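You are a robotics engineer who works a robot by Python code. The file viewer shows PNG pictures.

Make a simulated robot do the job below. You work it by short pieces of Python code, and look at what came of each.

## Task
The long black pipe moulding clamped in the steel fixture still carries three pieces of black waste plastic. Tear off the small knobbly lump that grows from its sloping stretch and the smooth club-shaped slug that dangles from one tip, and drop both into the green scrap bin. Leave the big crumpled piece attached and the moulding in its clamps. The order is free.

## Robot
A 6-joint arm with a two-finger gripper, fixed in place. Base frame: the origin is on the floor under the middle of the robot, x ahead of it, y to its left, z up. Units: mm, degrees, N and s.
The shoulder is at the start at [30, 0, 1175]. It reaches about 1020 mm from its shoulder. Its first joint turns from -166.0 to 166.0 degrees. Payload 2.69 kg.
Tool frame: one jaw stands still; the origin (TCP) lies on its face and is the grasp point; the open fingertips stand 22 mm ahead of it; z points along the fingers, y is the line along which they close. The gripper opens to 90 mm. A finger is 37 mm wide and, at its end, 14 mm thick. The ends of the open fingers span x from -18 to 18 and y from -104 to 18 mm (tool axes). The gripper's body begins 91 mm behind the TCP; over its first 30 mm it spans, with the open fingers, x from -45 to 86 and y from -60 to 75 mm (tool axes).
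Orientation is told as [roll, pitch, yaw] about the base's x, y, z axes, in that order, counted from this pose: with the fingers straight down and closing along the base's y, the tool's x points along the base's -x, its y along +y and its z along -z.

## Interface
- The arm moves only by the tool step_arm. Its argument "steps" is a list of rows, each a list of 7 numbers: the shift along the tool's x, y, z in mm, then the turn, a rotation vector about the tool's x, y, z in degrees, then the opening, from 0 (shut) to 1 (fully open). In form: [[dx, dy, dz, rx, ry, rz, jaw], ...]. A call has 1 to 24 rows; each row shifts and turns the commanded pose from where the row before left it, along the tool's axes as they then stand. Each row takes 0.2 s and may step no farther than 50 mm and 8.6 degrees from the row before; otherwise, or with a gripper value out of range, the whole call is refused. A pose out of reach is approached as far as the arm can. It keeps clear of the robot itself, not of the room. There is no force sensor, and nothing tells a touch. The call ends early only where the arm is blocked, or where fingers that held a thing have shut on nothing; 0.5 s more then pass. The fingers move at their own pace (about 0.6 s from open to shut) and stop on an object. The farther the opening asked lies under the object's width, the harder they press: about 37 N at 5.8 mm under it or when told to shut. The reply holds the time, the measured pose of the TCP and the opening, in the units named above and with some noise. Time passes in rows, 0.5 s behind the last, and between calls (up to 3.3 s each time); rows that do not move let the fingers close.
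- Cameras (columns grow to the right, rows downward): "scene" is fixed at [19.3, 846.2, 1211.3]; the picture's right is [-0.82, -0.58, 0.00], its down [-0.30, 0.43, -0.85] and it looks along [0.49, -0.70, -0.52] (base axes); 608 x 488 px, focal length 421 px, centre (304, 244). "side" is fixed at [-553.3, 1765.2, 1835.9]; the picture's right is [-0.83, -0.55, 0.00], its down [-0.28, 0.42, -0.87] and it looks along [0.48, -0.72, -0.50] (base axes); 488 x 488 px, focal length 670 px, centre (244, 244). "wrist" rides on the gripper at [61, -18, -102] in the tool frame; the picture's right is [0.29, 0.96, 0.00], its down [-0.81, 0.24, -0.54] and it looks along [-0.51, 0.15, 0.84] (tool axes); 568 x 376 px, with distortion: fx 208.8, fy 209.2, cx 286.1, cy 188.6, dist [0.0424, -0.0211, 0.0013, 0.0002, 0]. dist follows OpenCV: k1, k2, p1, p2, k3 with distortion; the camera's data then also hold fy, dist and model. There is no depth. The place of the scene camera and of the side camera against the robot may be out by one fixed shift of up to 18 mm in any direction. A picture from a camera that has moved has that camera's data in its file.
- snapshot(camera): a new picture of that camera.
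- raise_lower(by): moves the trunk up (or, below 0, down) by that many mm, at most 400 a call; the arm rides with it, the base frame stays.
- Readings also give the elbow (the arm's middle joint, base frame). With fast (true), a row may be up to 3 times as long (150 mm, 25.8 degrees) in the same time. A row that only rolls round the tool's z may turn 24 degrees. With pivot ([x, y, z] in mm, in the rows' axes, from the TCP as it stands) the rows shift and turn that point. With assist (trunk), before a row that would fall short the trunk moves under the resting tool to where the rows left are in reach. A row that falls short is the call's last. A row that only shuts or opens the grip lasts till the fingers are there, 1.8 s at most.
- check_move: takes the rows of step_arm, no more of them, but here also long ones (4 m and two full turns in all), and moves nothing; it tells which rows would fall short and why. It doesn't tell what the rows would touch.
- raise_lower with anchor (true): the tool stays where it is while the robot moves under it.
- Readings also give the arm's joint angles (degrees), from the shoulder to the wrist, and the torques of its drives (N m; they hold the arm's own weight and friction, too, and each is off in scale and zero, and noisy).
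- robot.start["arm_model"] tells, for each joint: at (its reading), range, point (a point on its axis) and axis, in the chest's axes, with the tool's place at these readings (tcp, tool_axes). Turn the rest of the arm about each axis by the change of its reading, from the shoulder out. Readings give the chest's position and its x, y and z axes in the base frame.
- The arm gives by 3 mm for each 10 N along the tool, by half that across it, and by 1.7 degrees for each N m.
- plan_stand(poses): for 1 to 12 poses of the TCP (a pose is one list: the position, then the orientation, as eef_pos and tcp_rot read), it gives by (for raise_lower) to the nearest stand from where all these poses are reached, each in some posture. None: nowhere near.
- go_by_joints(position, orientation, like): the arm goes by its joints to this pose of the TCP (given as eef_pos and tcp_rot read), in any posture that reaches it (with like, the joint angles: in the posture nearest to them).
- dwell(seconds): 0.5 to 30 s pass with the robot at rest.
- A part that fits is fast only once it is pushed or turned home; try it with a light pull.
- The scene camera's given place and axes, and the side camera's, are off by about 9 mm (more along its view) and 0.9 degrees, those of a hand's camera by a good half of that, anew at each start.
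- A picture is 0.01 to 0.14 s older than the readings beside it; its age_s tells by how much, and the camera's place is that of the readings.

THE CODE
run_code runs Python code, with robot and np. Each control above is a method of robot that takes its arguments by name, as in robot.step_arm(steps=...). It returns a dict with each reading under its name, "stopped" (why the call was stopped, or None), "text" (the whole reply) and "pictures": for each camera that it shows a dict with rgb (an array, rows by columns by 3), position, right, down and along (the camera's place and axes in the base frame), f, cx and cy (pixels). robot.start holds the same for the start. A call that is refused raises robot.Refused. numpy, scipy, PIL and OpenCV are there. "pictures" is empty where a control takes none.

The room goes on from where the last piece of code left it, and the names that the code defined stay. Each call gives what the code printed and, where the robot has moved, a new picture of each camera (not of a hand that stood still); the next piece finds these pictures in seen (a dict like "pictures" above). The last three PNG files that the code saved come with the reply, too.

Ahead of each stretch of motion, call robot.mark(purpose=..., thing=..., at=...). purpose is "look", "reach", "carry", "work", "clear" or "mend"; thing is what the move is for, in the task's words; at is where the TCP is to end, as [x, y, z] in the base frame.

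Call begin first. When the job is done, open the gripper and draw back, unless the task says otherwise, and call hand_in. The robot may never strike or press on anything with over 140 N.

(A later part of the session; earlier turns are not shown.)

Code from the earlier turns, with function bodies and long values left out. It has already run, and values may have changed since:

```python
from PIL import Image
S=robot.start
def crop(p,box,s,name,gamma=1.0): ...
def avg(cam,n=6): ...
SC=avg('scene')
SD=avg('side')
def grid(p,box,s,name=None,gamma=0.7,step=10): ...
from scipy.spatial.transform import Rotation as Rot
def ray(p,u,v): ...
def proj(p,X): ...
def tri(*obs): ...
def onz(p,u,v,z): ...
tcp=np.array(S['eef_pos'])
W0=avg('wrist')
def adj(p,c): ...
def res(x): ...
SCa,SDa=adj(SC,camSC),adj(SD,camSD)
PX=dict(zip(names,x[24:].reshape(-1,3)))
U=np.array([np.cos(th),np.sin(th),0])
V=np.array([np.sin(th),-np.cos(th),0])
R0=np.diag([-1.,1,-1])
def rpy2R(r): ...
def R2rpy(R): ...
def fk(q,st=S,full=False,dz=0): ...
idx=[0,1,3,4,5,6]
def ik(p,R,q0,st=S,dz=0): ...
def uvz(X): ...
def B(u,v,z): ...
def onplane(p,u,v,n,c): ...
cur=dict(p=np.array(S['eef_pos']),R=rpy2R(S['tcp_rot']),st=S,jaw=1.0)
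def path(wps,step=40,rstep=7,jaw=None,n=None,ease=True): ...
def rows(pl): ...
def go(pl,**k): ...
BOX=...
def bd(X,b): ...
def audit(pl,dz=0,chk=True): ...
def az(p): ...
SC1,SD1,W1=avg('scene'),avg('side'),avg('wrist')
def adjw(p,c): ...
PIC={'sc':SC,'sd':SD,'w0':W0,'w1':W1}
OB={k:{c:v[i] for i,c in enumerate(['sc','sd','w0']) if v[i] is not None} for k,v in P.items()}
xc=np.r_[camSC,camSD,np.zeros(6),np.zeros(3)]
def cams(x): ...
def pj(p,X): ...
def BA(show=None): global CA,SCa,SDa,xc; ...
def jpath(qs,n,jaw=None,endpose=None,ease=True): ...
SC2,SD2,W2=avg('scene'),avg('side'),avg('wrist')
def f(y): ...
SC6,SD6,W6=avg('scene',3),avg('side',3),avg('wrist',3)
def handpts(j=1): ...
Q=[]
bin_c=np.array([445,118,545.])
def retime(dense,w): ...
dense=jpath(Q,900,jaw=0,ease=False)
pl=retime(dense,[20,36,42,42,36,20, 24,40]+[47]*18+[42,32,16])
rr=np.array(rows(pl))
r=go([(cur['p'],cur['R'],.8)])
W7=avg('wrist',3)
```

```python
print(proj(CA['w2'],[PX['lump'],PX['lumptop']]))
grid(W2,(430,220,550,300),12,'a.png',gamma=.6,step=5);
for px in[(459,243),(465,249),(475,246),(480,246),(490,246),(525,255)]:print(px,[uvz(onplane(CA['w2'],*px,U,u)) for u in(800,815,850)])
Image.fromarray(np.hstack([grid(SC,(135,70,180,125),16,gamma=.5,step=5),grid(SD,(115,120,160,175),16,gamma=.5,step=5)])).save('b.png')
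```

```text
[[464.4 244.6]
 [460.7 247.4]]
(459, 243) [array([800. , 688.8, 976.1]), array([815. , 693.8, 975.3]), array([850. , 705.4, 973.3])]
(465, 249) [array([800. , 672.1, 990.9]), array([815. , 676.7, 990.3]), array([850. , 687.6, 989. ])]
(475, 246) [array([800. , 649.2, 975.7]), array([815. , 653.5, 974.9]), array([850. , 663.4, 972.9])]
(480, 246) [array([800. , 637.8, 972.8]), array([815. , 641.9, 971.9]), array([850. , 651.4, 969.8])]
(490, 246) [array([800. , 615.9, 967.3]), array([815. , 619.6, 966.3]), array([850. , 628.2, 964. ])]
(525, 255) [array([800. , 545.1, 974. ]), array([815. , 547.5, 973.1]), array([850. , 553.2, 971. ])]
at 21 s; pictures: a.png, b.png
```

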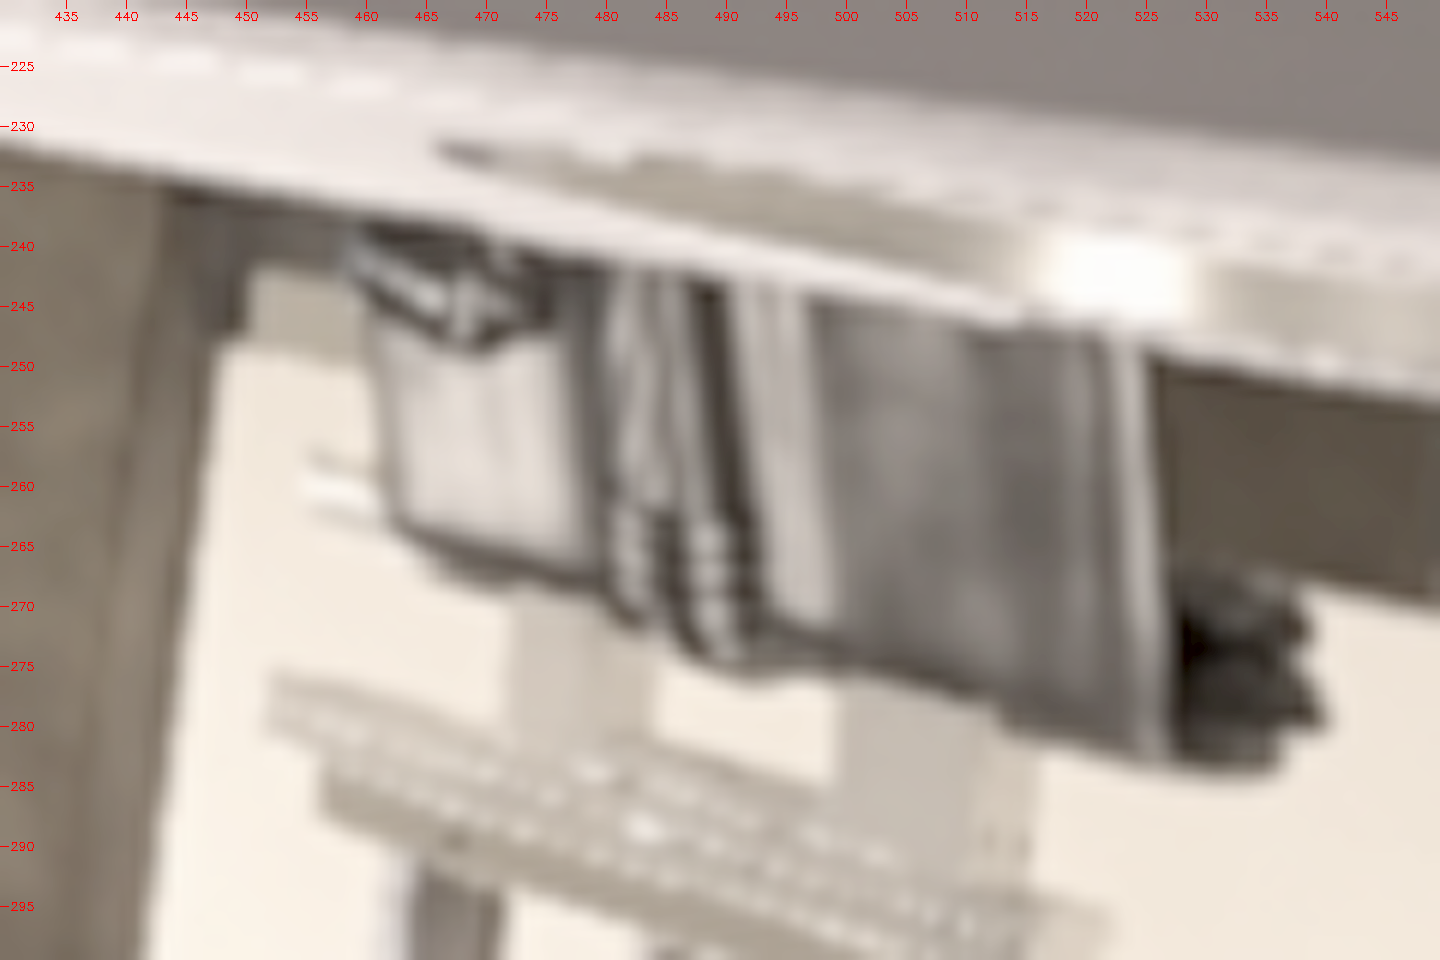

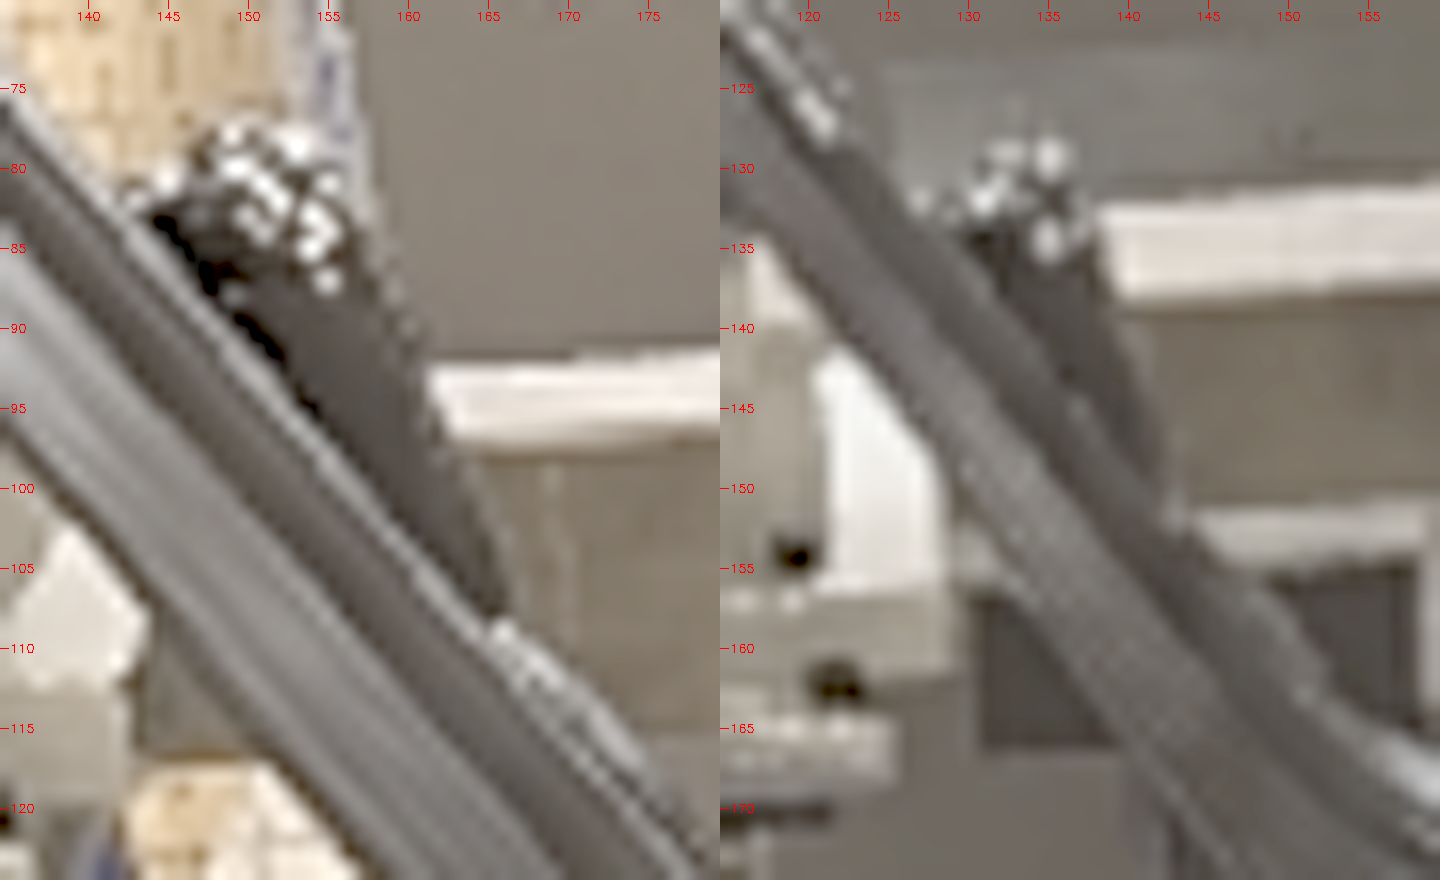

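```python
for X in(1010,1020,1030,1035,1040,1045,1050):
  for z,pit in[(1175,-89.5),(1100,-86)]:
    pl=[(np.array([600,90,850.]),rpy2R([0,-45,8]),.8),(np.array([900,70,z]),rpy2R([0,pit,4.5]),.8),(np.array([X,80,z]),rpy2R([0,pit,4.5]),.8)]
    print(X,z,robot.check_move(steps=rows(pl))['text'])
pl=[(np.array([600,90,850.]),rpy2R([0,-45,8]),.8),(np.array([900,70,975]),rpy2R([0,-88,4.5]),.8),(np.array([1035,80,975]),rpy2R([0,-88,4.5]),.8)]
print(robot.check_move(steps=rows(pl))['text'])
```

```text
1010 1175 every row is in reach
1010 1100 every row is in reach
1020 1175 every row is in reach
1020 1100 every row is in reach
1030 1175 every row is in reach
1030 1100 every row is in reach
1035 1175 every row is in reach
1035 1100 every row is in reach
1040 1175 every row is in reach
1040 1100 every row is in reach
1045 1175 every row is in reach
1045 1100 every row is in reach
1050 1175 every row is in reach
1050 1100 would fall short: row 3 (row 3: the arm is stretched; short by 4.0 mm and 0.0 degrees; the last pose is in reach with the trunk moved by -50.0 mm; with assist the robot looks for a place from which the rows are in reach)
would fall short: row 3 (row 3: the arm is stretched; short by 7.0 mm and 0.0 degrees; the last pose is in reach with the trunk moved by -50.0 mm; with assist the robot looks for a place from which the rows are in reach)
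at 21 s; pictures: scene, wrist, side
```

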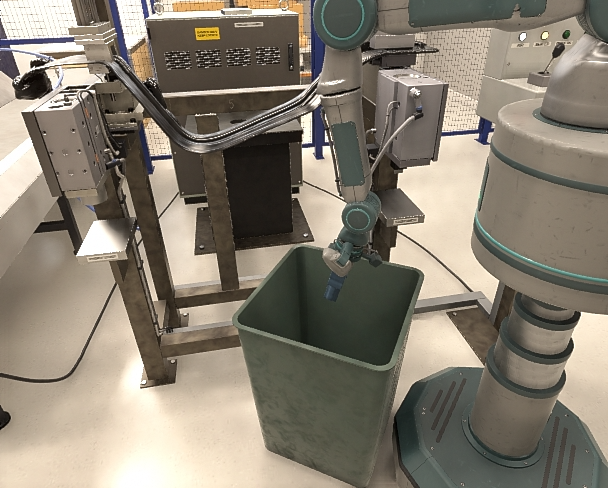

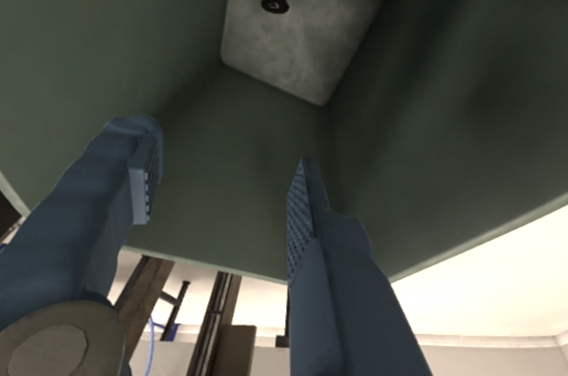

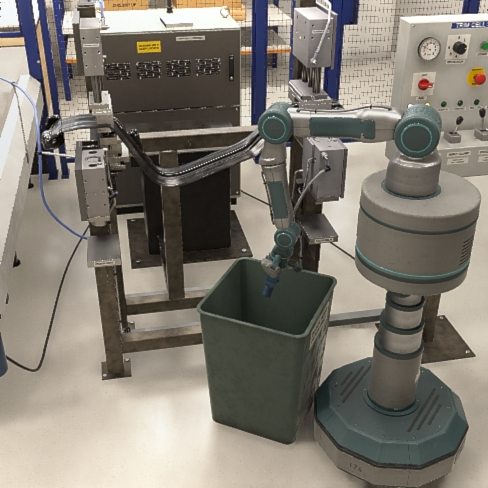

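```python
LP=B(812,672,972);print(LP)
robot.mark(purpose='reach',thing='small knobbly lump',at=[1040,95,975])
r=robot.raise_lower(by=-160,anchor=True);print(r['text'])
cur.update(st=r,p=np.array(r['eef_pos']),R=rpy2R(r['tcp_rot']))
def camat(p,R):
    R_=rpy2R(S['tcp_rot']);M=R@R_.T;q=dict(W0);q['position']=p+M@(W0['position']-tcp)
    for k in('right','down','along'):q[k]=M@W0[k]
    return adjw(q,xc[12:18])
BOX['boxR']=((116,245),(300,540),(700,1005))
pl=path([([560,125,740],[0,-38,10]),([820,128,985],[0,-76,-3])],step=44,jaw=.8)
audit(pl)
print(proj(camat(*pl[-1][:2]),[LP,B(785,672,905)]))
```

```text
[1050.9   80.7  972. ]
time_s: 23.6
eef_pos: [445.5, 116.5, 547.2]
tcp_rot: [0.0, -14.8, 15.6]
opening: 72.2
joint angles: [-15.7, 84.4, 0.0, 107.7, 0.1, -27.0, 0.0]
joint torques: [0.87, -23.62, 0.31, -0.37, 0.11, -0.53, 0.23]
elbow: [421.1, 109.3, 1156.2]
out of reach, approached as far as the arm can: row 1
trunk travel left (down, up): [-222.0, 318.0]
chest position: [3.6, 0.7, 1151.9]
chest axes: [[1.0, 0.0, -0.0032], [0.0, 1.0, -0.0008], [0.0032, 0.0008, 1.0]]
[409. 232. 566.] [ -0. -17.  15.] [-15.  82. 109.   0. -28.   0.] e0 hand 86 boxR arm 85 boxR
[424. 244. 603.] [ -0. -21.  14.] [-15.  78. 113.   1. -32.   0.] e0 hand 89 boxR arm 84 boxR
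[440. 257. 639.] [  0. -26.  13.] [-15.  74. 116.   1. -35.   1.] e0 hand 94 boxR arm 84 boxR
[456. 270. 675.] [  0. -30.  12.] [-15.  69. 118.   2. -37.   1.] e0 hand 100 boxR arm 84 boxR
[473. 285. 710.] [  0. -34.  11.] [-15.  66. 120.   3. -39.   1.] e0 hand 109 boxR arm 85 boxR
[492. 301. 743.] [ -0. -38.  10.] [-14.  62. 120.   4. -41.   0.] e0 hand 120 boxR arm 87 boxR
[511. 318. 775.] [ -0. -43.   9.] [-14.  60. 120.   6. -42.  -0.] e0 hand 134 boxR arm 91 boxR
[531. 337. 806.] [ -0. -47.   8.] [-14.  57. 119.   8. -43.  -1.] e0 hand 140 slope2 arm 97 boxR
[552. 356. 835.] [ -1. -52.   6.] [-14.  55. 117.  10. -44.  -2.] e0 hand 119 slope2 arm 107 boxR
[574. 377. 864.] [ -1. -56.   5.] [-14.  54. 115.  12. -45.  -3.] e0 hand 99 slope2 arm 119 boxR
[597. 398. 892.] [ -1. -60.   4.] [-14.  54. 111.  14. -46.  -5.] e0 hand 79 slope2 arm 134 boxR
[620. 421. 919.] [ -1. -65.   2.] [-14.  54. 108.  17. -47.  -6.] e0 hand 66 slope2 arm 151 boxR
[643. 443. 945.] [ -1. -69.   0.] [-14.  54. 103.  19. -47.  -8.] e0 hand 61 slope3 arm 170 boxR
[667. 466. 972.] [ -1. -74.  -2.] [-14.  55.  98.  21. -48. -10.] e0 hand 70 slope2 arm 187 boxR
[679. 478. 985.] [  0. -76.  -3.] [-14.  56.  95.  22. -48. -11.] e0 hand 79 slope2 arm 196 boxR
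every row is in reach
[[254.4 128. ]
 [251.2  75.5]]
at 24 s; pictures: scene, wrist, side
```

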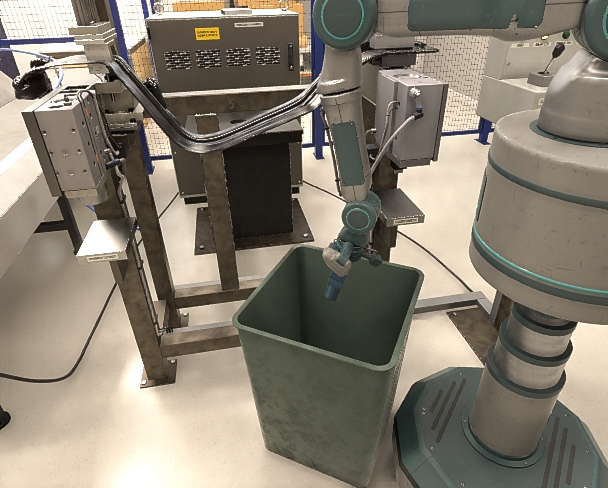

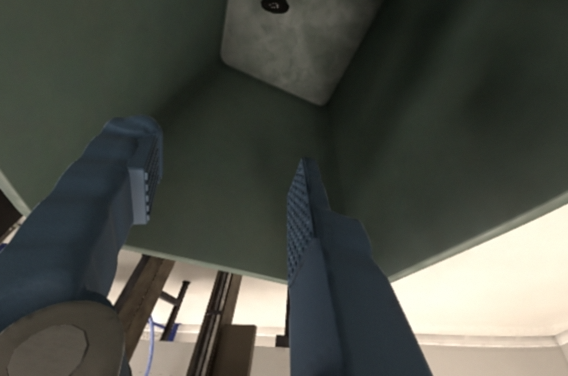

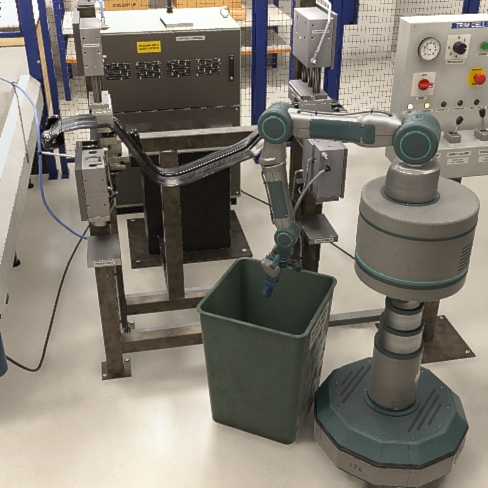

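```python
pl=path([([560,125,745],[0,-38,10]),([820,128,1005],[0,-72,-3])],step=44,jaw=.8)
r=go(pl);R8=r
W8=avg('wrist');PIC['w8']=W8
grid(W8,(150,30,370,230),6,'a.png',gamma=.6);
print(proj(adjw(W8,xc[12:18]),[LP,B(785,672,905)]))
```

```text
time_s: 27.1
eef_pos: [818.3, 128.6, 1004.4]
tcp_rot: [0.4, -71.8, -3.2]
opening: 72.2
joint angles: [-13.9, 51.2, 0.0, 96.1, 24.5, -41.2, -13.4]
joint torques: [0.5, -27.78, 0.18, -10.61, -0.4, -1.54, 0.19]
elbow: [361.6, 80.8, 1373.6]
joints allow a turn about the tool's z of: [180.0, -160.0]
trunk travel left (down, up): [-222.0, 318.0]
chest position: [4.1, 0.1, 1151.0]
chest axes: [[1.0, 0.0, -0.0037], [0.0, 1.0, -0.0008], [0.0037, 0.0008, 1.0]]
err [-1.7  0.6 -0.6] [-0.2  0.2  0.1] uvz [ 678.   475.9 1004.4]
[[254.9 125.3]
 [252.1  72.2]]
at 27 s; pictures: scene, wrist, side, a.png
```

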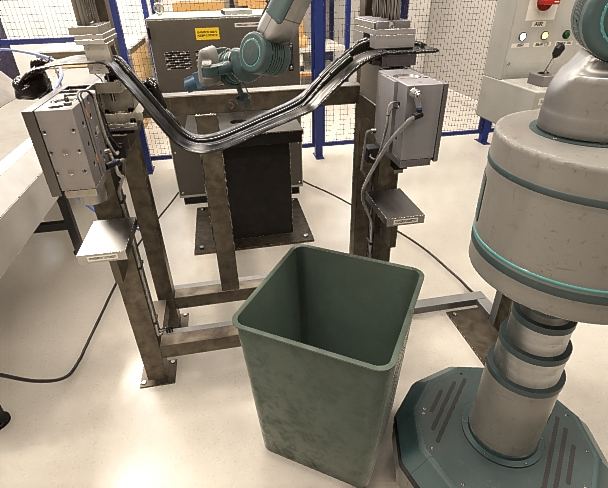

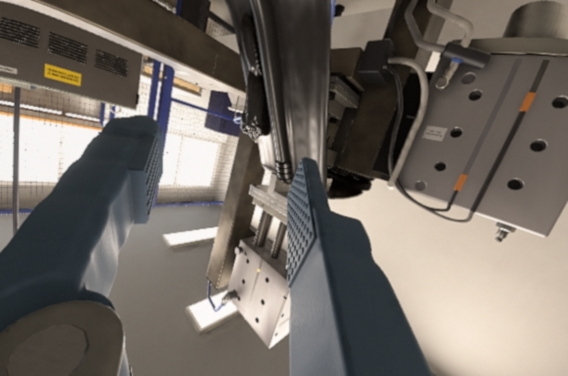

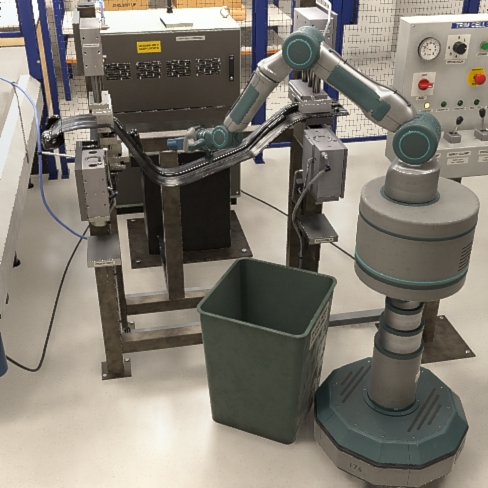

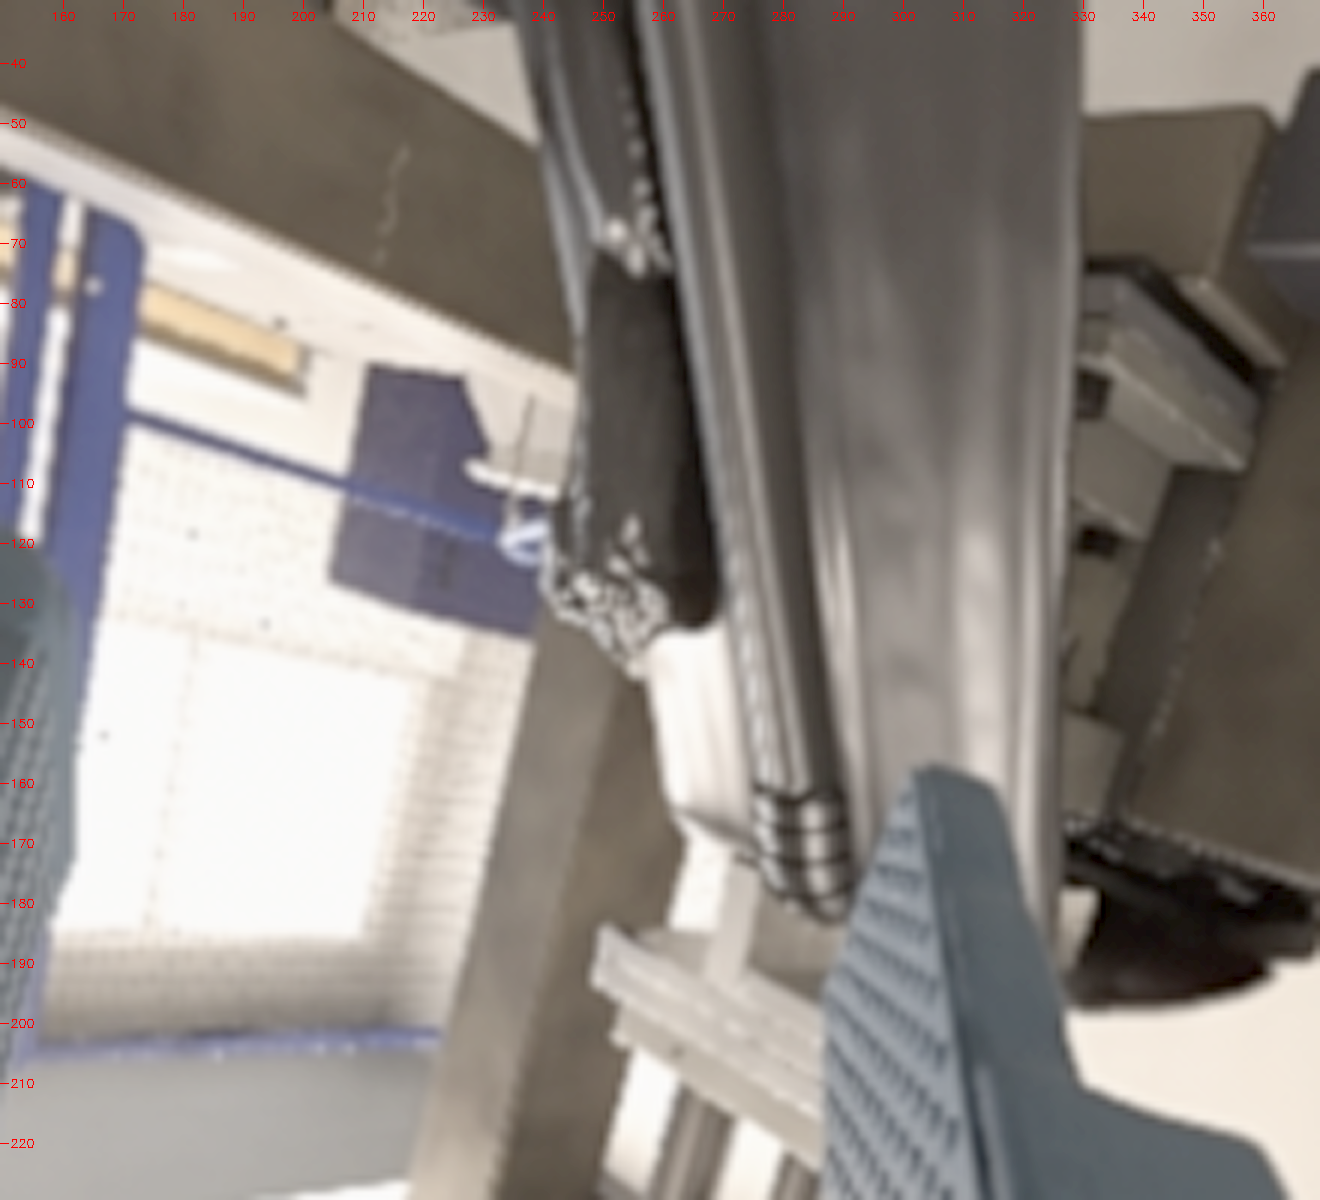

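```python
OB['yellow']['w8']=(62.5,75)
OB['tail']={'sc':(166,109),'sd':(143,152),'w8':(253.5,70.5)}
OB['lump']['w8']=(253,128);OB['lump']['w2']=(467,244)
SC8,SD8=avg('scene',3),avg('side',3)
BA(['lump','lumptop','tail','yellow','bulb'])
w8=CA['w8'];w2=CA['w2']
def prof(c,pxs,v):return np.array([uvz(onplane(c,*px,V,v))[[0,2]] for px in pxs])
def line_u(pr,z):
    a=np.polyfit(pr[:,1],pr[:,0],1);return np.polyval(a,z),np.degrees(np.arctan2(1,a[0]))
for nm,vs,ws,ss,ds,w2s in[('front',(550,560,570),[(330,40),(328,100),(326.5,160)],[(120,80),(140,103.5),(152,117.5)],[(120,139),(130,152),(138,163.5)],[(525.5,252),(526.7,275)]),
 ('ribtop',(615,625,635,645),[(261.5,75),(269.5,125),(274,160)],[(140,79.5),(150,91.5),(162,106)],[(122,128),(128,135),(140,148)],[(480,245),(480,265)]),
 ('ribmid',(605,615,625,635),[(269,75),(276,120),(282,160)],[(140,79.5),(150,91.5),(162,106)],[(122,128),(128,135),(140,148)],[(486,245),(487.5,262)]),
 ('rear',(680,690,700,710),[(236,40),(245.5,85),(257,145),(260.5,163)],None,None,[(460,250),(461.5,262)])]:
    for v in vs:print(nm,v,[np.array(line_u(prof(c,px,v),960)) for c,px in[(w8,ws),(SCa,ss),(SDa,ds),(w2,w2s)] if px])
for v in(660,675):
    print('sc outline',prof(SCa,[(142.5,82),(146,80),(149,77),(153.5,77.5),(156.5,82),(160.5,92),(166,108)],v).tolist().__repr__()[:0],prof(SCa,[(142.5,82),(146,80),(149,77),(153.5,77.5),(156.5,82),(160.5,92),(166,108)],v))
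for px in[(239.5,125),(243,110),(246,98),(247.5,80),(253.5,140),(244,134),(260,134),(268,133),(269,120),(266,100),(262,78)]:print(px,onplane(w8,*px,[1,0,0],1048))
```

```text
[9.33, -6.7, -13.92, 0.94, -0.78, -1.21, -4.87, 3.22, -2.11, -0.1, -0.04, 0.14, 1.23, -0.25, 3.14, 0.29, 0.35, -0.31, 1.2, -1.12, -5.14] 26.56106823309758
lump [1053.7   77.4  977. ] [811.7 676.3 977. ] {'sc': 0.1, 'sd': 0.5, 'w8': 0.1, 'w2': 0.9}
lumptop [1063.6   67.5  987.2] [812.  690.3 987.2] {'sc': 0.4, 'sd': 0.6}
yellow [1824.8 -898.9  986. ] [ 688.2 1914.2  986. ] {'sc': 0.1, 'sd': 0.1, 'w1': 0.3, 'w8': 0.3}
bulb [ 458.9 -426.4  924.6] [ 33.9 625.5 924.6] {'sd': 0.2, 'w2': 0.2}
tail [1029.3   63.1  903.5] [784.3 669.7 903.5] {'sc': 0.5, 'sd': 0.4, 'w8': 0.3}
front 550 [array([825.6,  58.7]), array([833.5,  59.2]), array([835.2,  60.3]), array([807.6,  56. ])]
front 560 [array([842.9,  58.7]), array([836.7,  59.2]), array([837.5,  60.3]), array([871.,  56.])]
front 570 [array([860.3,  58.7]), array([840. ,  59.2]), array([839.8,  60.3]), array([934.4,  56. ])]
ribtop 615 [array([781. ,  58.4]), array([806.3,  59. ]), array([808.8,  54.2]), array([697.7,  71.9])]
ribtop 625 [array([790.8,  58.4]), array([809.2,  59. ]), array([811.4,  54.2]), array([734.9,  71.9])]
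ribtop 635 [array([800.6,  58.4]), array([812.1,  59. ]), array([814.1,  54.2]), array([772.1,  71.9])]
ribtop 645 [array([810.5,  58.4]), array([815.,  59.]), array([816.8,  54.2]), array([809.3,  71.9])]
ribmid 605 [array([785.8,  56.3]), array([803.5,  59. ]), array([806.1,  54.2]), array([702. ,  58.3])]
ribmid 615 [array([796.4,  56.3]), array([806.3,  59. ]), array([808.8,  54.2]), array([742.2,  58.3])]
ribmid 625 [array([807. ,  56.3]), array([809.2,  59. ]), array([811.4,  54.2]), array([782.5,  58.3])]
ribmid 635 [array([817.6,  56.3]), array([812.1,  59. ]), array([814.1,  54.2]), array([822.7,  58.3])]
rear 680 [array([806. ,  58.2]), array([751.8,  57.2])]
rear 690 [array([814.4,  58.2]), array([782.8,  57.2])]
rear 700 [array([822.8,  58.2]), array([813.9,  57.2])]
rear 710 [array([831.2,  58.2]), array([845. ,  57.2])]
sc outline  [[830.7 980.7]
 [820.7 985.3]
 [811.5 992.4]
 [800.3 990.6]
 [794.8 978.8]
 [789.5 952.7]
 [783.  909.5]]
sc outline  [[833.5 978.1]
 [823.4 982.7]
 [814.  989.9]
 [802.6 988.1]
 [797.1 976.2]
 [791.7 949.7]
 [785.2 906.1]]
(239.5, 125) [1048.    57.1  978.7]
(243, 110) [1048.    57.4  955.9]
(246, 98) [1048.    57.8  938.1]
(247.5, 80) [1048.    54.3  913.6]
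(253.5, 140) [1048.    83.3  994.6]
(244, 134) [1048.    66.9  989.8]
(260, 134) [1048.    90.9  982.8]
(268, 133) [1048.   102.6  977.8]
(269, 120) [1048.    99.1  958.6]
(266, 100) [1048.    87.3  932.1]
(262, 78) [1048.    74.1  904.8]
at 27 s; pictures: none, as the robot has not moved
```

```python
wt=camat(np.zeros(3),np.eye(3))
print(wt['position'])
for px in[(302,158),(287,195),(316,237),(289,285),(305,160),(287,240)]:print('fixed',px,onplane(wt,*px,[0,1,0],0))
for px in[(315,160),(329,210),(358,220),(370,245),(385,280)]:print('fixed side',px,onplane(wt,*px,[1,0,0],16),onplane(wt,*px,[1,0,0],18.5))
a=grid(W0,(20,95,140,245),4,gamma=.55);b=grid(W8,(70,95,190,245),4,gamma=.55);c=grid(W6,(150,115,270,265),4,gamma=.55)
Image.fromarray(np.hstack([a,b,c])).save('a.png')
grid(W7,(270,140,400,310),6,'b.png',gamma=.5)
Image.fromarray(np.hstack([grid(SC1,(335,0,395,60),12),grid(SC8,(175,50,235,110),12)])).save('c.png')
```

```text
[  60.4  -17.7 -100.3]
fixed (302, 158) [ 27.5   0.  -17.1]
fixed (287, 195) [  5.9   0.  -14.7]
fixed (316, 237) [ 27.9   0.  -64.1]
fixed (289, 285) [  6.6   0.  -63. ]
fixed (305, 160) [ 29.7   0.  -23.8]
fixed (287, 240) [  5.1   0.  -43.9]
fixed side (315, 160) [16.  14.6 14.7] [18.5 12.8  8.2]
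fixed side (329, 210) [ 16.   14.4 -33.7] [ 18.5  12.6 -37.5]
fixed side (358, 220) [ 16.   26.6 -35.6] [ 18.5  24.1 -39.2]
fixed side (370, 245) [ 16.   26.8 -48.6] [ 18.5  24.3 -51.5]
fixed side (385, 280) [ 16.   26.5 -62.1] [ 18.5  24.  -64.2]
at 27 s; pictures: a.png, b.png, c.png
```

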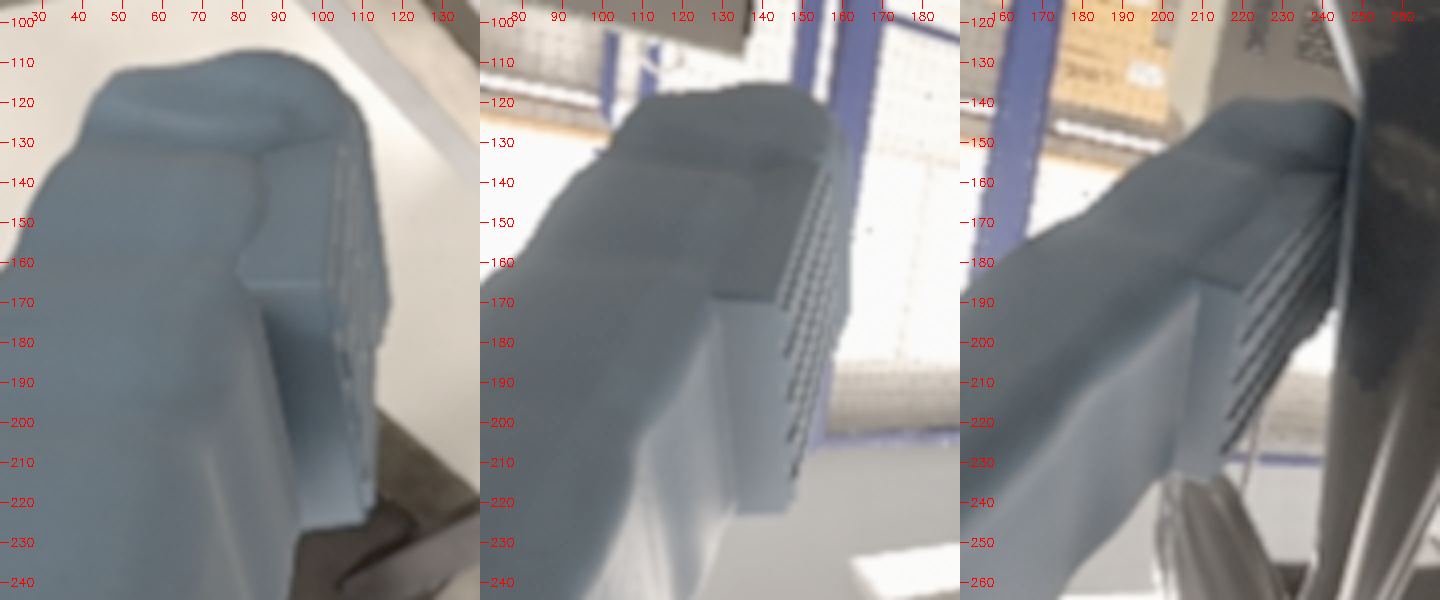

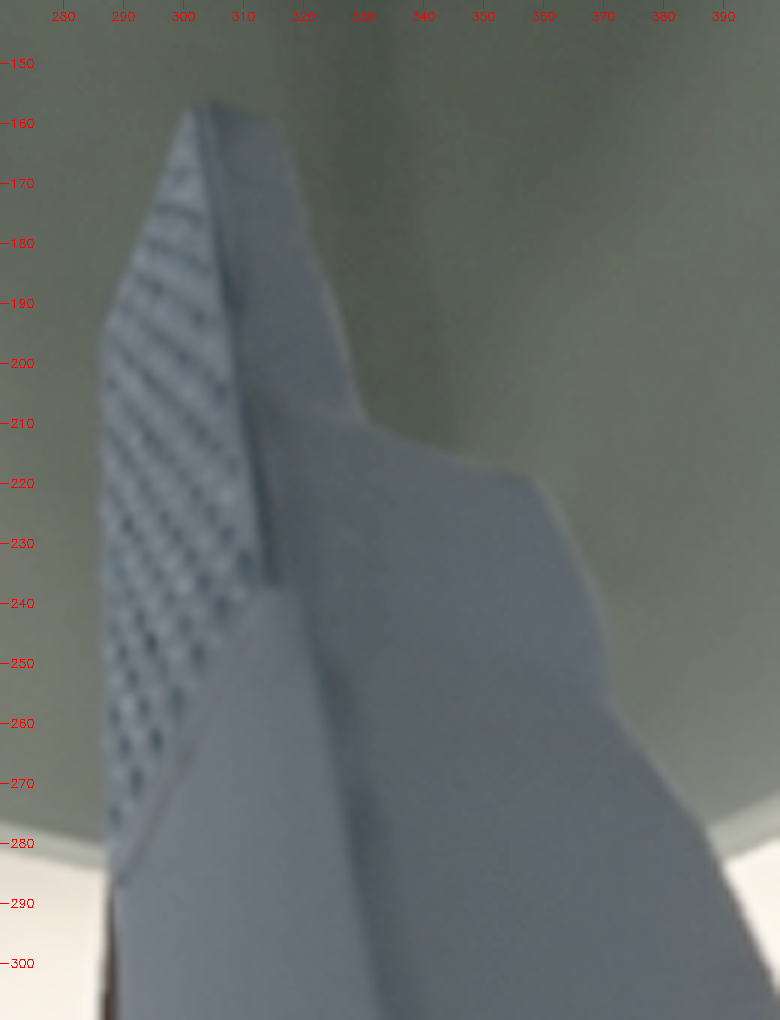

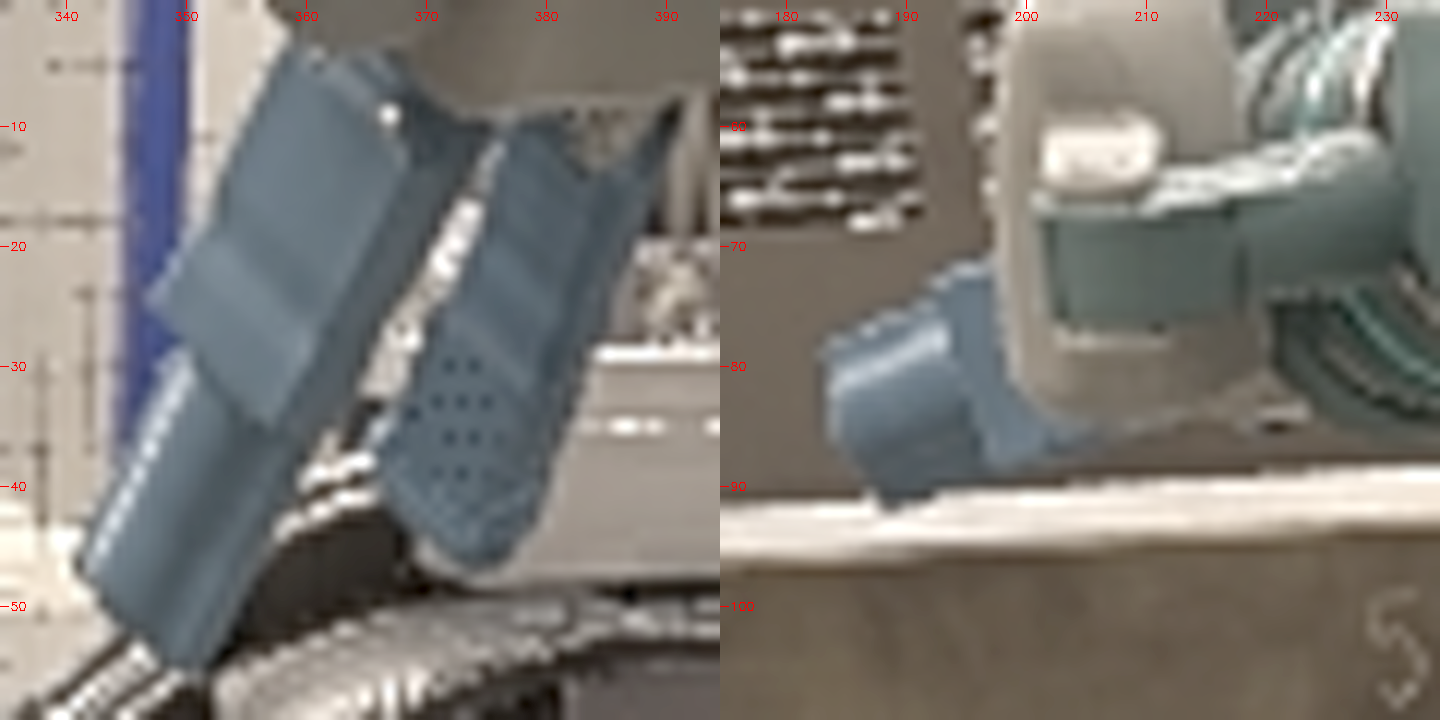

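```python
for nm,a,b,c,d in[(90,(103,166),(112,224.5),(104,131),(111,125)),(72,(145,170),(147,222.5),(154,135),(161,130)),(27,(220,187),(213,233.5),(243,156),(249,150))]:
    for hw in(14,16):
        print(nm,hw,onplane(wt,*a,[1,0,0],hw),onplane(wt,*b,[1,0,0],-hw),'tipside',onplane(wt,*c,[1,0,0],hw),'tip',onplane(wt,*d,[1,0,0],hw-6))
for hw in(14,16):print(onplane(wt,301,157.5,[1,0,0],hw),onplane(wt,286.5,195,[1,0,0],-hw),onplane(wt,312.5,237,[1,0,0],hw),onplane(wt,288,285,[1,0,0],-hw))
```

```text
90 14 [ 14.  -65.1 -37.8] [-14.  -66.6 -36.1] tipside [ 14.  -80.1 -14.7] tip [  8.  -90.2   4.1]
90 16 [ 16.  -63.1 -40.4] [-16.  -67.9 -34.4] tipside [ 16.  -77.4 -18.4] tip [ 10.  -87.4   0.1]
72 14 [ 14.  -54.3 -34.4] [-14.  -56.1 -31.6] tipside [ 14.  -65.4  -6.2] tip [  8.  -72.1  14.1]
72 16 [ 16.  -52.7 -37.2] [-16.  -57.1 -29.7] tipside [ 16.  -63.4 -10.2] tip [ 10.  -70.    9.8]
27 14 [ 14.  -28.9 -33.6] [-14.  -29.1 -30.3] tipside [ 14.  -25.6  -2.4] tip [  8.  -24.7  20.7]
27 16 [ 16.  -28.4 -36.4] [-16.  -29.4 -28.4] tipside [ 16.  -25.3  -6.6] tip [ 10.  -24.5  16.1]
[14.   6.6 17.4] [-14.    6.1  16.2] [ 14.    6.2 -49. ] [-14.    6.3 -48.8]
[16.   5.6 12.4] [-16.    6.7  19.4] [ 16.    5.2 -51.2] [-16.    7.  -47.4]
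at 27 s; pictures: none, as the robot has not moved
```

```python
top=prof(SCa,[(113,55),(118,56),(125,62),(140,79.5),(162,106),(180,127),(188,134),(200,137),(215,135),(240,124),(270,111),(298,97),(320,73),(345,53),(365,39)],640)
fr=prof(SCa,[(100,62),(108,65),(120,80),(140,103.5),(170,138),(185,149),(200,152),(220,149),(250,137),(280,123),(312,109),(335,87),(360,62),(380,53)],558)
print(top.T,fr.T,sep='\n')
from scipy.spatial import cKDTree
def dens(pr,st=2):
    s=np.r_[0,np.cumsum(np.linalg.norm(np.diff(pr,axis=0),axis=1))];t=np.arange(0,s[-1],st);return np.c_[np.interp(t,s,pr[:,0]),np.interp(t,s,pr[:,1])]
td=dens(top);tg=np.gradient(td,axis=0);tg/=np.linalg.norm(tg,axis=1)[:,None];nn=np.c_[tg[:,1],-tg[:,0]]
MP=[B(u,v,z) for (u,z) in td for v in range(614,650,3)]+[B(u,v,z) for (u,z) in td-nn*14 for v in range(556,705,4)]
KT=cKDTree(np.array(MP))
a_=np.radians(58.7);Sv=U*np.cos(a_)+np.array([0,0,np.sin(a_)]);Nv=-U*np.sin(a_)+np.array([0,0,np.cos(a_)]);O=B(830,0,960)
def svn(X):X=np.array(X)-O;return np.array([X@Sv,X@V,X@Nv]).T
def Ls(s,v,n):return O+s*Sv+v*V+n*Nv
def Rtool(yaw,down,roll):return Rot.from_euler('z',yaw,degrees=True).as_matrix()@Rot.from_euler('y',-90+down,degrees=True).as_matrix()@R0@Rot.from_euler('z',roll,degrees=True).as_matrix()
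Cg=Ls(-5,675,25);print(Cg)
for dz in(-130,-170):
 for yaw in(15,20,24,28):
  for down in(0,6):
    R=Rtool(yaw,down,15);p=Cg-R@[0,-16,13]
    q,e=ik(p,R,[-2,85,0,25,-80,-15,90],cur['st'],dz)
    print(dz,yaw,down,p,q[idx].round(),round(e,1),'z',np.round([R[:,2]@a for a in(Sv,V,Nv)],2).tolist(),'y',np.round([R[:,1]@a for a in(Sv,V,Nv)],2).tolist())
```

```text
[[ 884.5  873.1  859.5  832.   789.6  752.   733.5  701.6  658.8  584.5
   496.1  414.   350.1  279.9  224.8]
 [1052.2 1049.3 1034.6  990.7  920.1  860.   838.7  827.6  830.3  856.9
   887.9  921.9  982.9 1031.1 1063.8]]
[[ 898.5  882.3  863.3  829.   772.6  739.2  701.1  646.7  562.3  478.1
   389.3  326.4  260.6  207.8]
 [1048.1 1040.7 1005.8  948.   855.5  822.8  811.3  815.4  842.5  875.
   906.7  960.2 1018.9 1038.2]]
[1048.7   74.4  968.7]
-130 15 0 [1032.2   85.9  972.9] [ -2.  79.  30. -36. -23.  48.] 0.0 z [0.45, 0.48, -0.75] y [0.46, -0.84, -0.27]
-130 15 6 [1032.6   86.1  974.2] [ -2.  78.  29. -51. -17.  64.] 0.0 z [0.36, 0.48, -0.8] y [0.48, -0.83, -0.29]
-130 20 0 [1031.2   84.4  972.9] [ -0.  82.  25. -52. -25.  64.] 0.0 z [0.47, 0.41, -0.78] y [0.43, -0.88, -0.2]
-130 20 6 [1031.7   84.6  974.2] [ -0.  80.  24. -69. -21.  81.] 0.0 z [0.38, 0.4, -0.83] y [0.44, -0.87, -0.22]
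-130 24 0 [1030.5   83.2  972.9] [  1.  88.  12. -70. -27.  83.] 0.6 z [0.49, 0.34, -0.8] y [0.39, -0.91, -0.15]
-130 24 6 [1031.    83.4  974.2] [  1.  86.  12. -88. -25. 100.] 1.1 z [0.4, 0.34, -0.85] y [0.4, -0.9, -0.17]
-130 28 0 [1030.    81.9  972.9] [  2.  88.  12. -74. -31.  86.] 7.3 z [0.5, 0.28, -0.82] y [0.36, -0.93, -0.09]
-130 28 6 [1030.4   82.1  974.2] [  2.  86.  12. -88. -29. 100.] 7.6 z [0.41, 0.27, -0.87] y [0.37, -0.92, -0.12]
-170 15 0 [1032.2   85.9  972.9] [ -2.  76.  31. -39. -21.  52.] 0.0 z [0.45, 0.48, -0.75] y [0.46, -0.84, -0.27]
-170 15 6 [1032.6   86.1  974.2] [ -2.  75.  29. -59. -15.  72.] 0.0 z [0.36, 0.48, -0.8] y [0.48, -0.83, -0.29]
-170 20 0 [1031.2   84.4  972.9] [ -0.  78.  26. -55. -24.  68.] 0.0 z [0.47, 0.41, -0.78] y [0.43, -0.88, -0.2]
-170 20 6 [1031.7   84.6  974.2] [ -0.  77.  24. -77. -20.  89.] 0.0 z [0.38, 0.4, -0.83] y [0.44, -0.87, -0.22]
-170 24 0 [1030.5   83.2  972.9] [  1.  83.  17. -71. -27.  84.] 0.0 z [0.49, 0.34, -0.8] y [0.39, -0.91, -0.15]
-170 24 6 [1031.    83.4  974.2] [  1.  83.  12. -94. -25. 107.] 0.9 z [0.4, 0.34, -0.85] y [0.4, -0.9, -0.17]
-170 28 0 [1030.    81.9  972.9] [  2.  85.  12. -78. -30.  92.] 5.9 z [0.5, 0.28, -0.82] y [0.36, -0.93, -0.09]
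-170 28 6 [1030.4   82.1  974.2] [  2.  83.  12. -93. -29. 106.] 7.5 z [0.41, 0.27, -0.87] y [0.37, -0.92, -0.12]
at 27 s; pictures: none, as the robot has not moved
```

```python
r=robot.raise_lower(by=-135,anchor=True);print(r['text'])
cur.update(st=r)
def handcloud(j):
    L=[]
    op=90*j;ang=np.radians((op-36)*0.56);zt=20-max(0,op-30)**2*0.0045
    for xx in np.linspace(-18,18,7):
        for z in np.linspace(-35,22,12):L+=[(xx,4,z),(xx,11,z),(xx,18,z)]
        for z in np.linspace(-90,-35,6):L+=[(xx,4,z),(xx,27,z)]
        for t in np.linspace(0,60,9):
            for th_ in(0,14):L.append((xx,-op+2+t*np.sin(ang)-th_*np.cos(ang),zt-t*np.cos(ang)-th_*np.sin(ang)))
    nf=len(L)
    L+=[(x_,y_,z_) for x_ in(50,86) for y_ in(-38,2) for z_ in(-91,-140)]+[(x_,y_,z_) for x_ in(-35,35) for y_,z_ in[(75,-91),(122,-155),(122,-180),(-65,-91),(-65,-140)]]
    L+=[(55*np.cos(a),55*np.sin(a),z_) for a in np.linspace(0,6.28,12) for z_ in(-200,-238,-280)]
    return np.array(L),nf
def audit2(pl,chk=True):
    q=np.array(cur['st']['joint angles'])
    for p,R,j in pl:
        q,e=ik(p,R,q,cur['st']);H,nf=handcloud(j);d=KT.query(p+H@R.T)[0]
        _,_,pp=fk(q,cur['st'],True);A=np.array([pp[3]+(pp[5]-pp[3])*t for t in np.linspace(0,1,10)]+[pp[1]+(pp[3]-pp[1])*t for t in np.linspace(0,1,10)])
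        print(p.round(),q[idx].round(),'e%.1f'%e,'fing %.0f body %.0f arm-mould %.0f arm-box %.0f'%(d[:nf].min(),d[nf:].min(),KT.query(A)[0].min()-55,bd(A,BOX['boxR'])-65))
    if chk:print(robot.check_move(steps=rows(pl))['text'])
Rp=Rtool(28,12,18);pp_=Cg-Rp@[0,-24,75]
pl=path([(pp_,Rp)],step=36,rstep=7,jaw=.7)
audit2(pl);print(proj(camat(pp_,Rp),[Cg,PX['tail']]),uvz(camat(pp_,Rp)['position']))
```

```text
time_s: 29.6
eef_pos: [819.0, 128.1, 1004.7]
tcp_rot: [0.5, -71.8, -3.2]
opening: 72.2
joint angles: [-13.9, 38.0, 0.0, 96.2, 33.4, -29.7, -24.3]
joint torques: [0.42, -24.95, -0.17, -12.01, -0.5, -1.45, 0.2]
elbow: [305.2, 66.0, 1318.0]
trunk travel left (down, up): [-87.0, 453.0]
chest position: [2.5, 0.9, 1019.7]
chest axes: [[1.0, 0.0, -0.0035], [0.0, 1.0, -0.0007], [0.0035, 0.0007, 1.0]]
[ 835.  121. 1004.] [-12.  40.  93.  25. -27. -17.] e0.0 fing 131 body 152 arm-mould 241 arm-box 176
[ 866.  108. 1001.] [ -8.  44.  87.   2. -24.   4.] e0.0 fing 108 body 124 arm-mould 201 arm-box 164
[897.  94. 998.] [ -4.  48.  80. -23. -23.  28.] e0.0 fing 90 body 102 arm-mould 165 arm-box 152
[928.  81. 996.] [ -0.  53.  70. -46. -25.  51.] e0.0 fing 73 body 93 arm-mould 134 arm-box 132
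[959.  68. 993.] [  2.  60.  58. -65. -30.  72.] e0.0 fing 54 body 80 arm-mould 114 arm-box 96
[975.  61. 992.] [  4.  65.  49. -74. -32.  82.] e0.0 fing 47 body 72 arm-mould 102 arm-box 70
every row is in reach
[[257.2 134.8]
 [244.6  32.2]] [636.9 600.8 950.8]
at 30 s; pictures: scene, wrist, side
```

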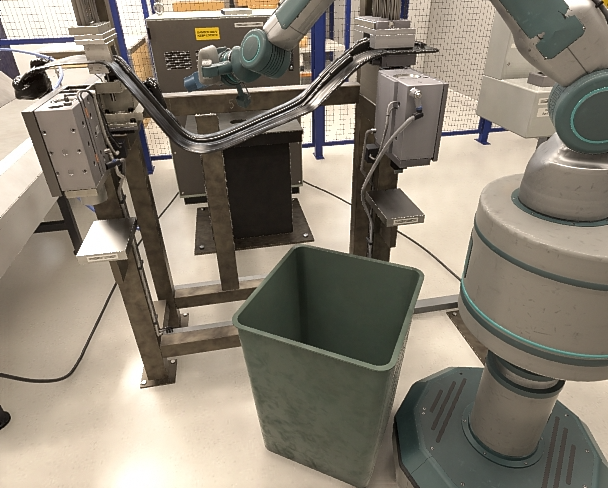

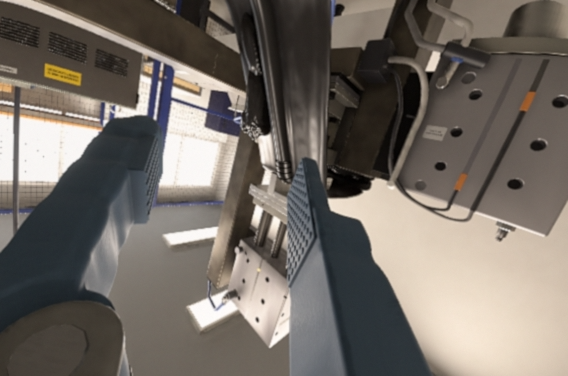

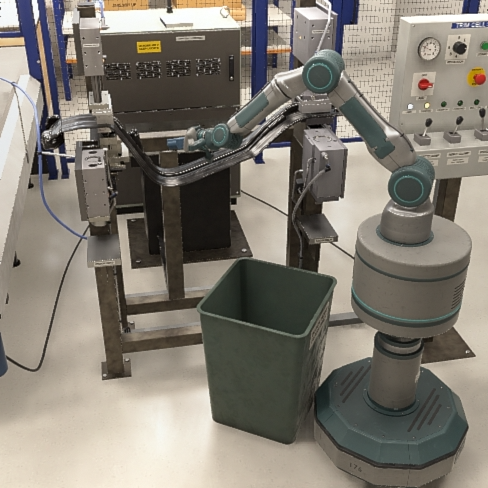

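```python
pl=path([(pp_,Rp)],n=8,jaw=.7)
r=go(pl);R9=r
W9=avg('wrist');PIC['w9']=W9;SC9,SD9=avg('scene'),avg('side')
grid(W9,(160,0,380,230),6,'a.png',gamma=.55);
grid(SC9,(125,45,225,135),11,'b.png',gamma=.55);
```

```text
time_s: 32.3
eef_pos: [973.0, 61.4, 992.7]
tcp_rot: [55.6, -68.6, -29.5]
opening: 63.1
joint angles: [3.7, 62.9, 0.0, 52.3, -71.6, -32.9, 79.1]
joint torques: [-0.4, -32.82, -0.09, -14.59, 1.01, -0.81, 0.22]
elbow: [406.2, -27.6, 1171.9]
joints allow a turn about the tool's z of: [90.0, -250.0]
trunk travel left (down, up): [-87.0, 453.0]
chest position: [4.1, -0.5, 1019.5]
chest axes: [[1.0, 0.0, -0.0045], [0.0, 1.0, 0.0002], [0.0045, -0.0002, 1.0]]
err [-1.6  0.6  1.1] [-0.  -0.1 -0.1] uvz [742.6 631.7 992.7]
at 32 s; pictures: scene, wrist, side, a.png, b.png
```

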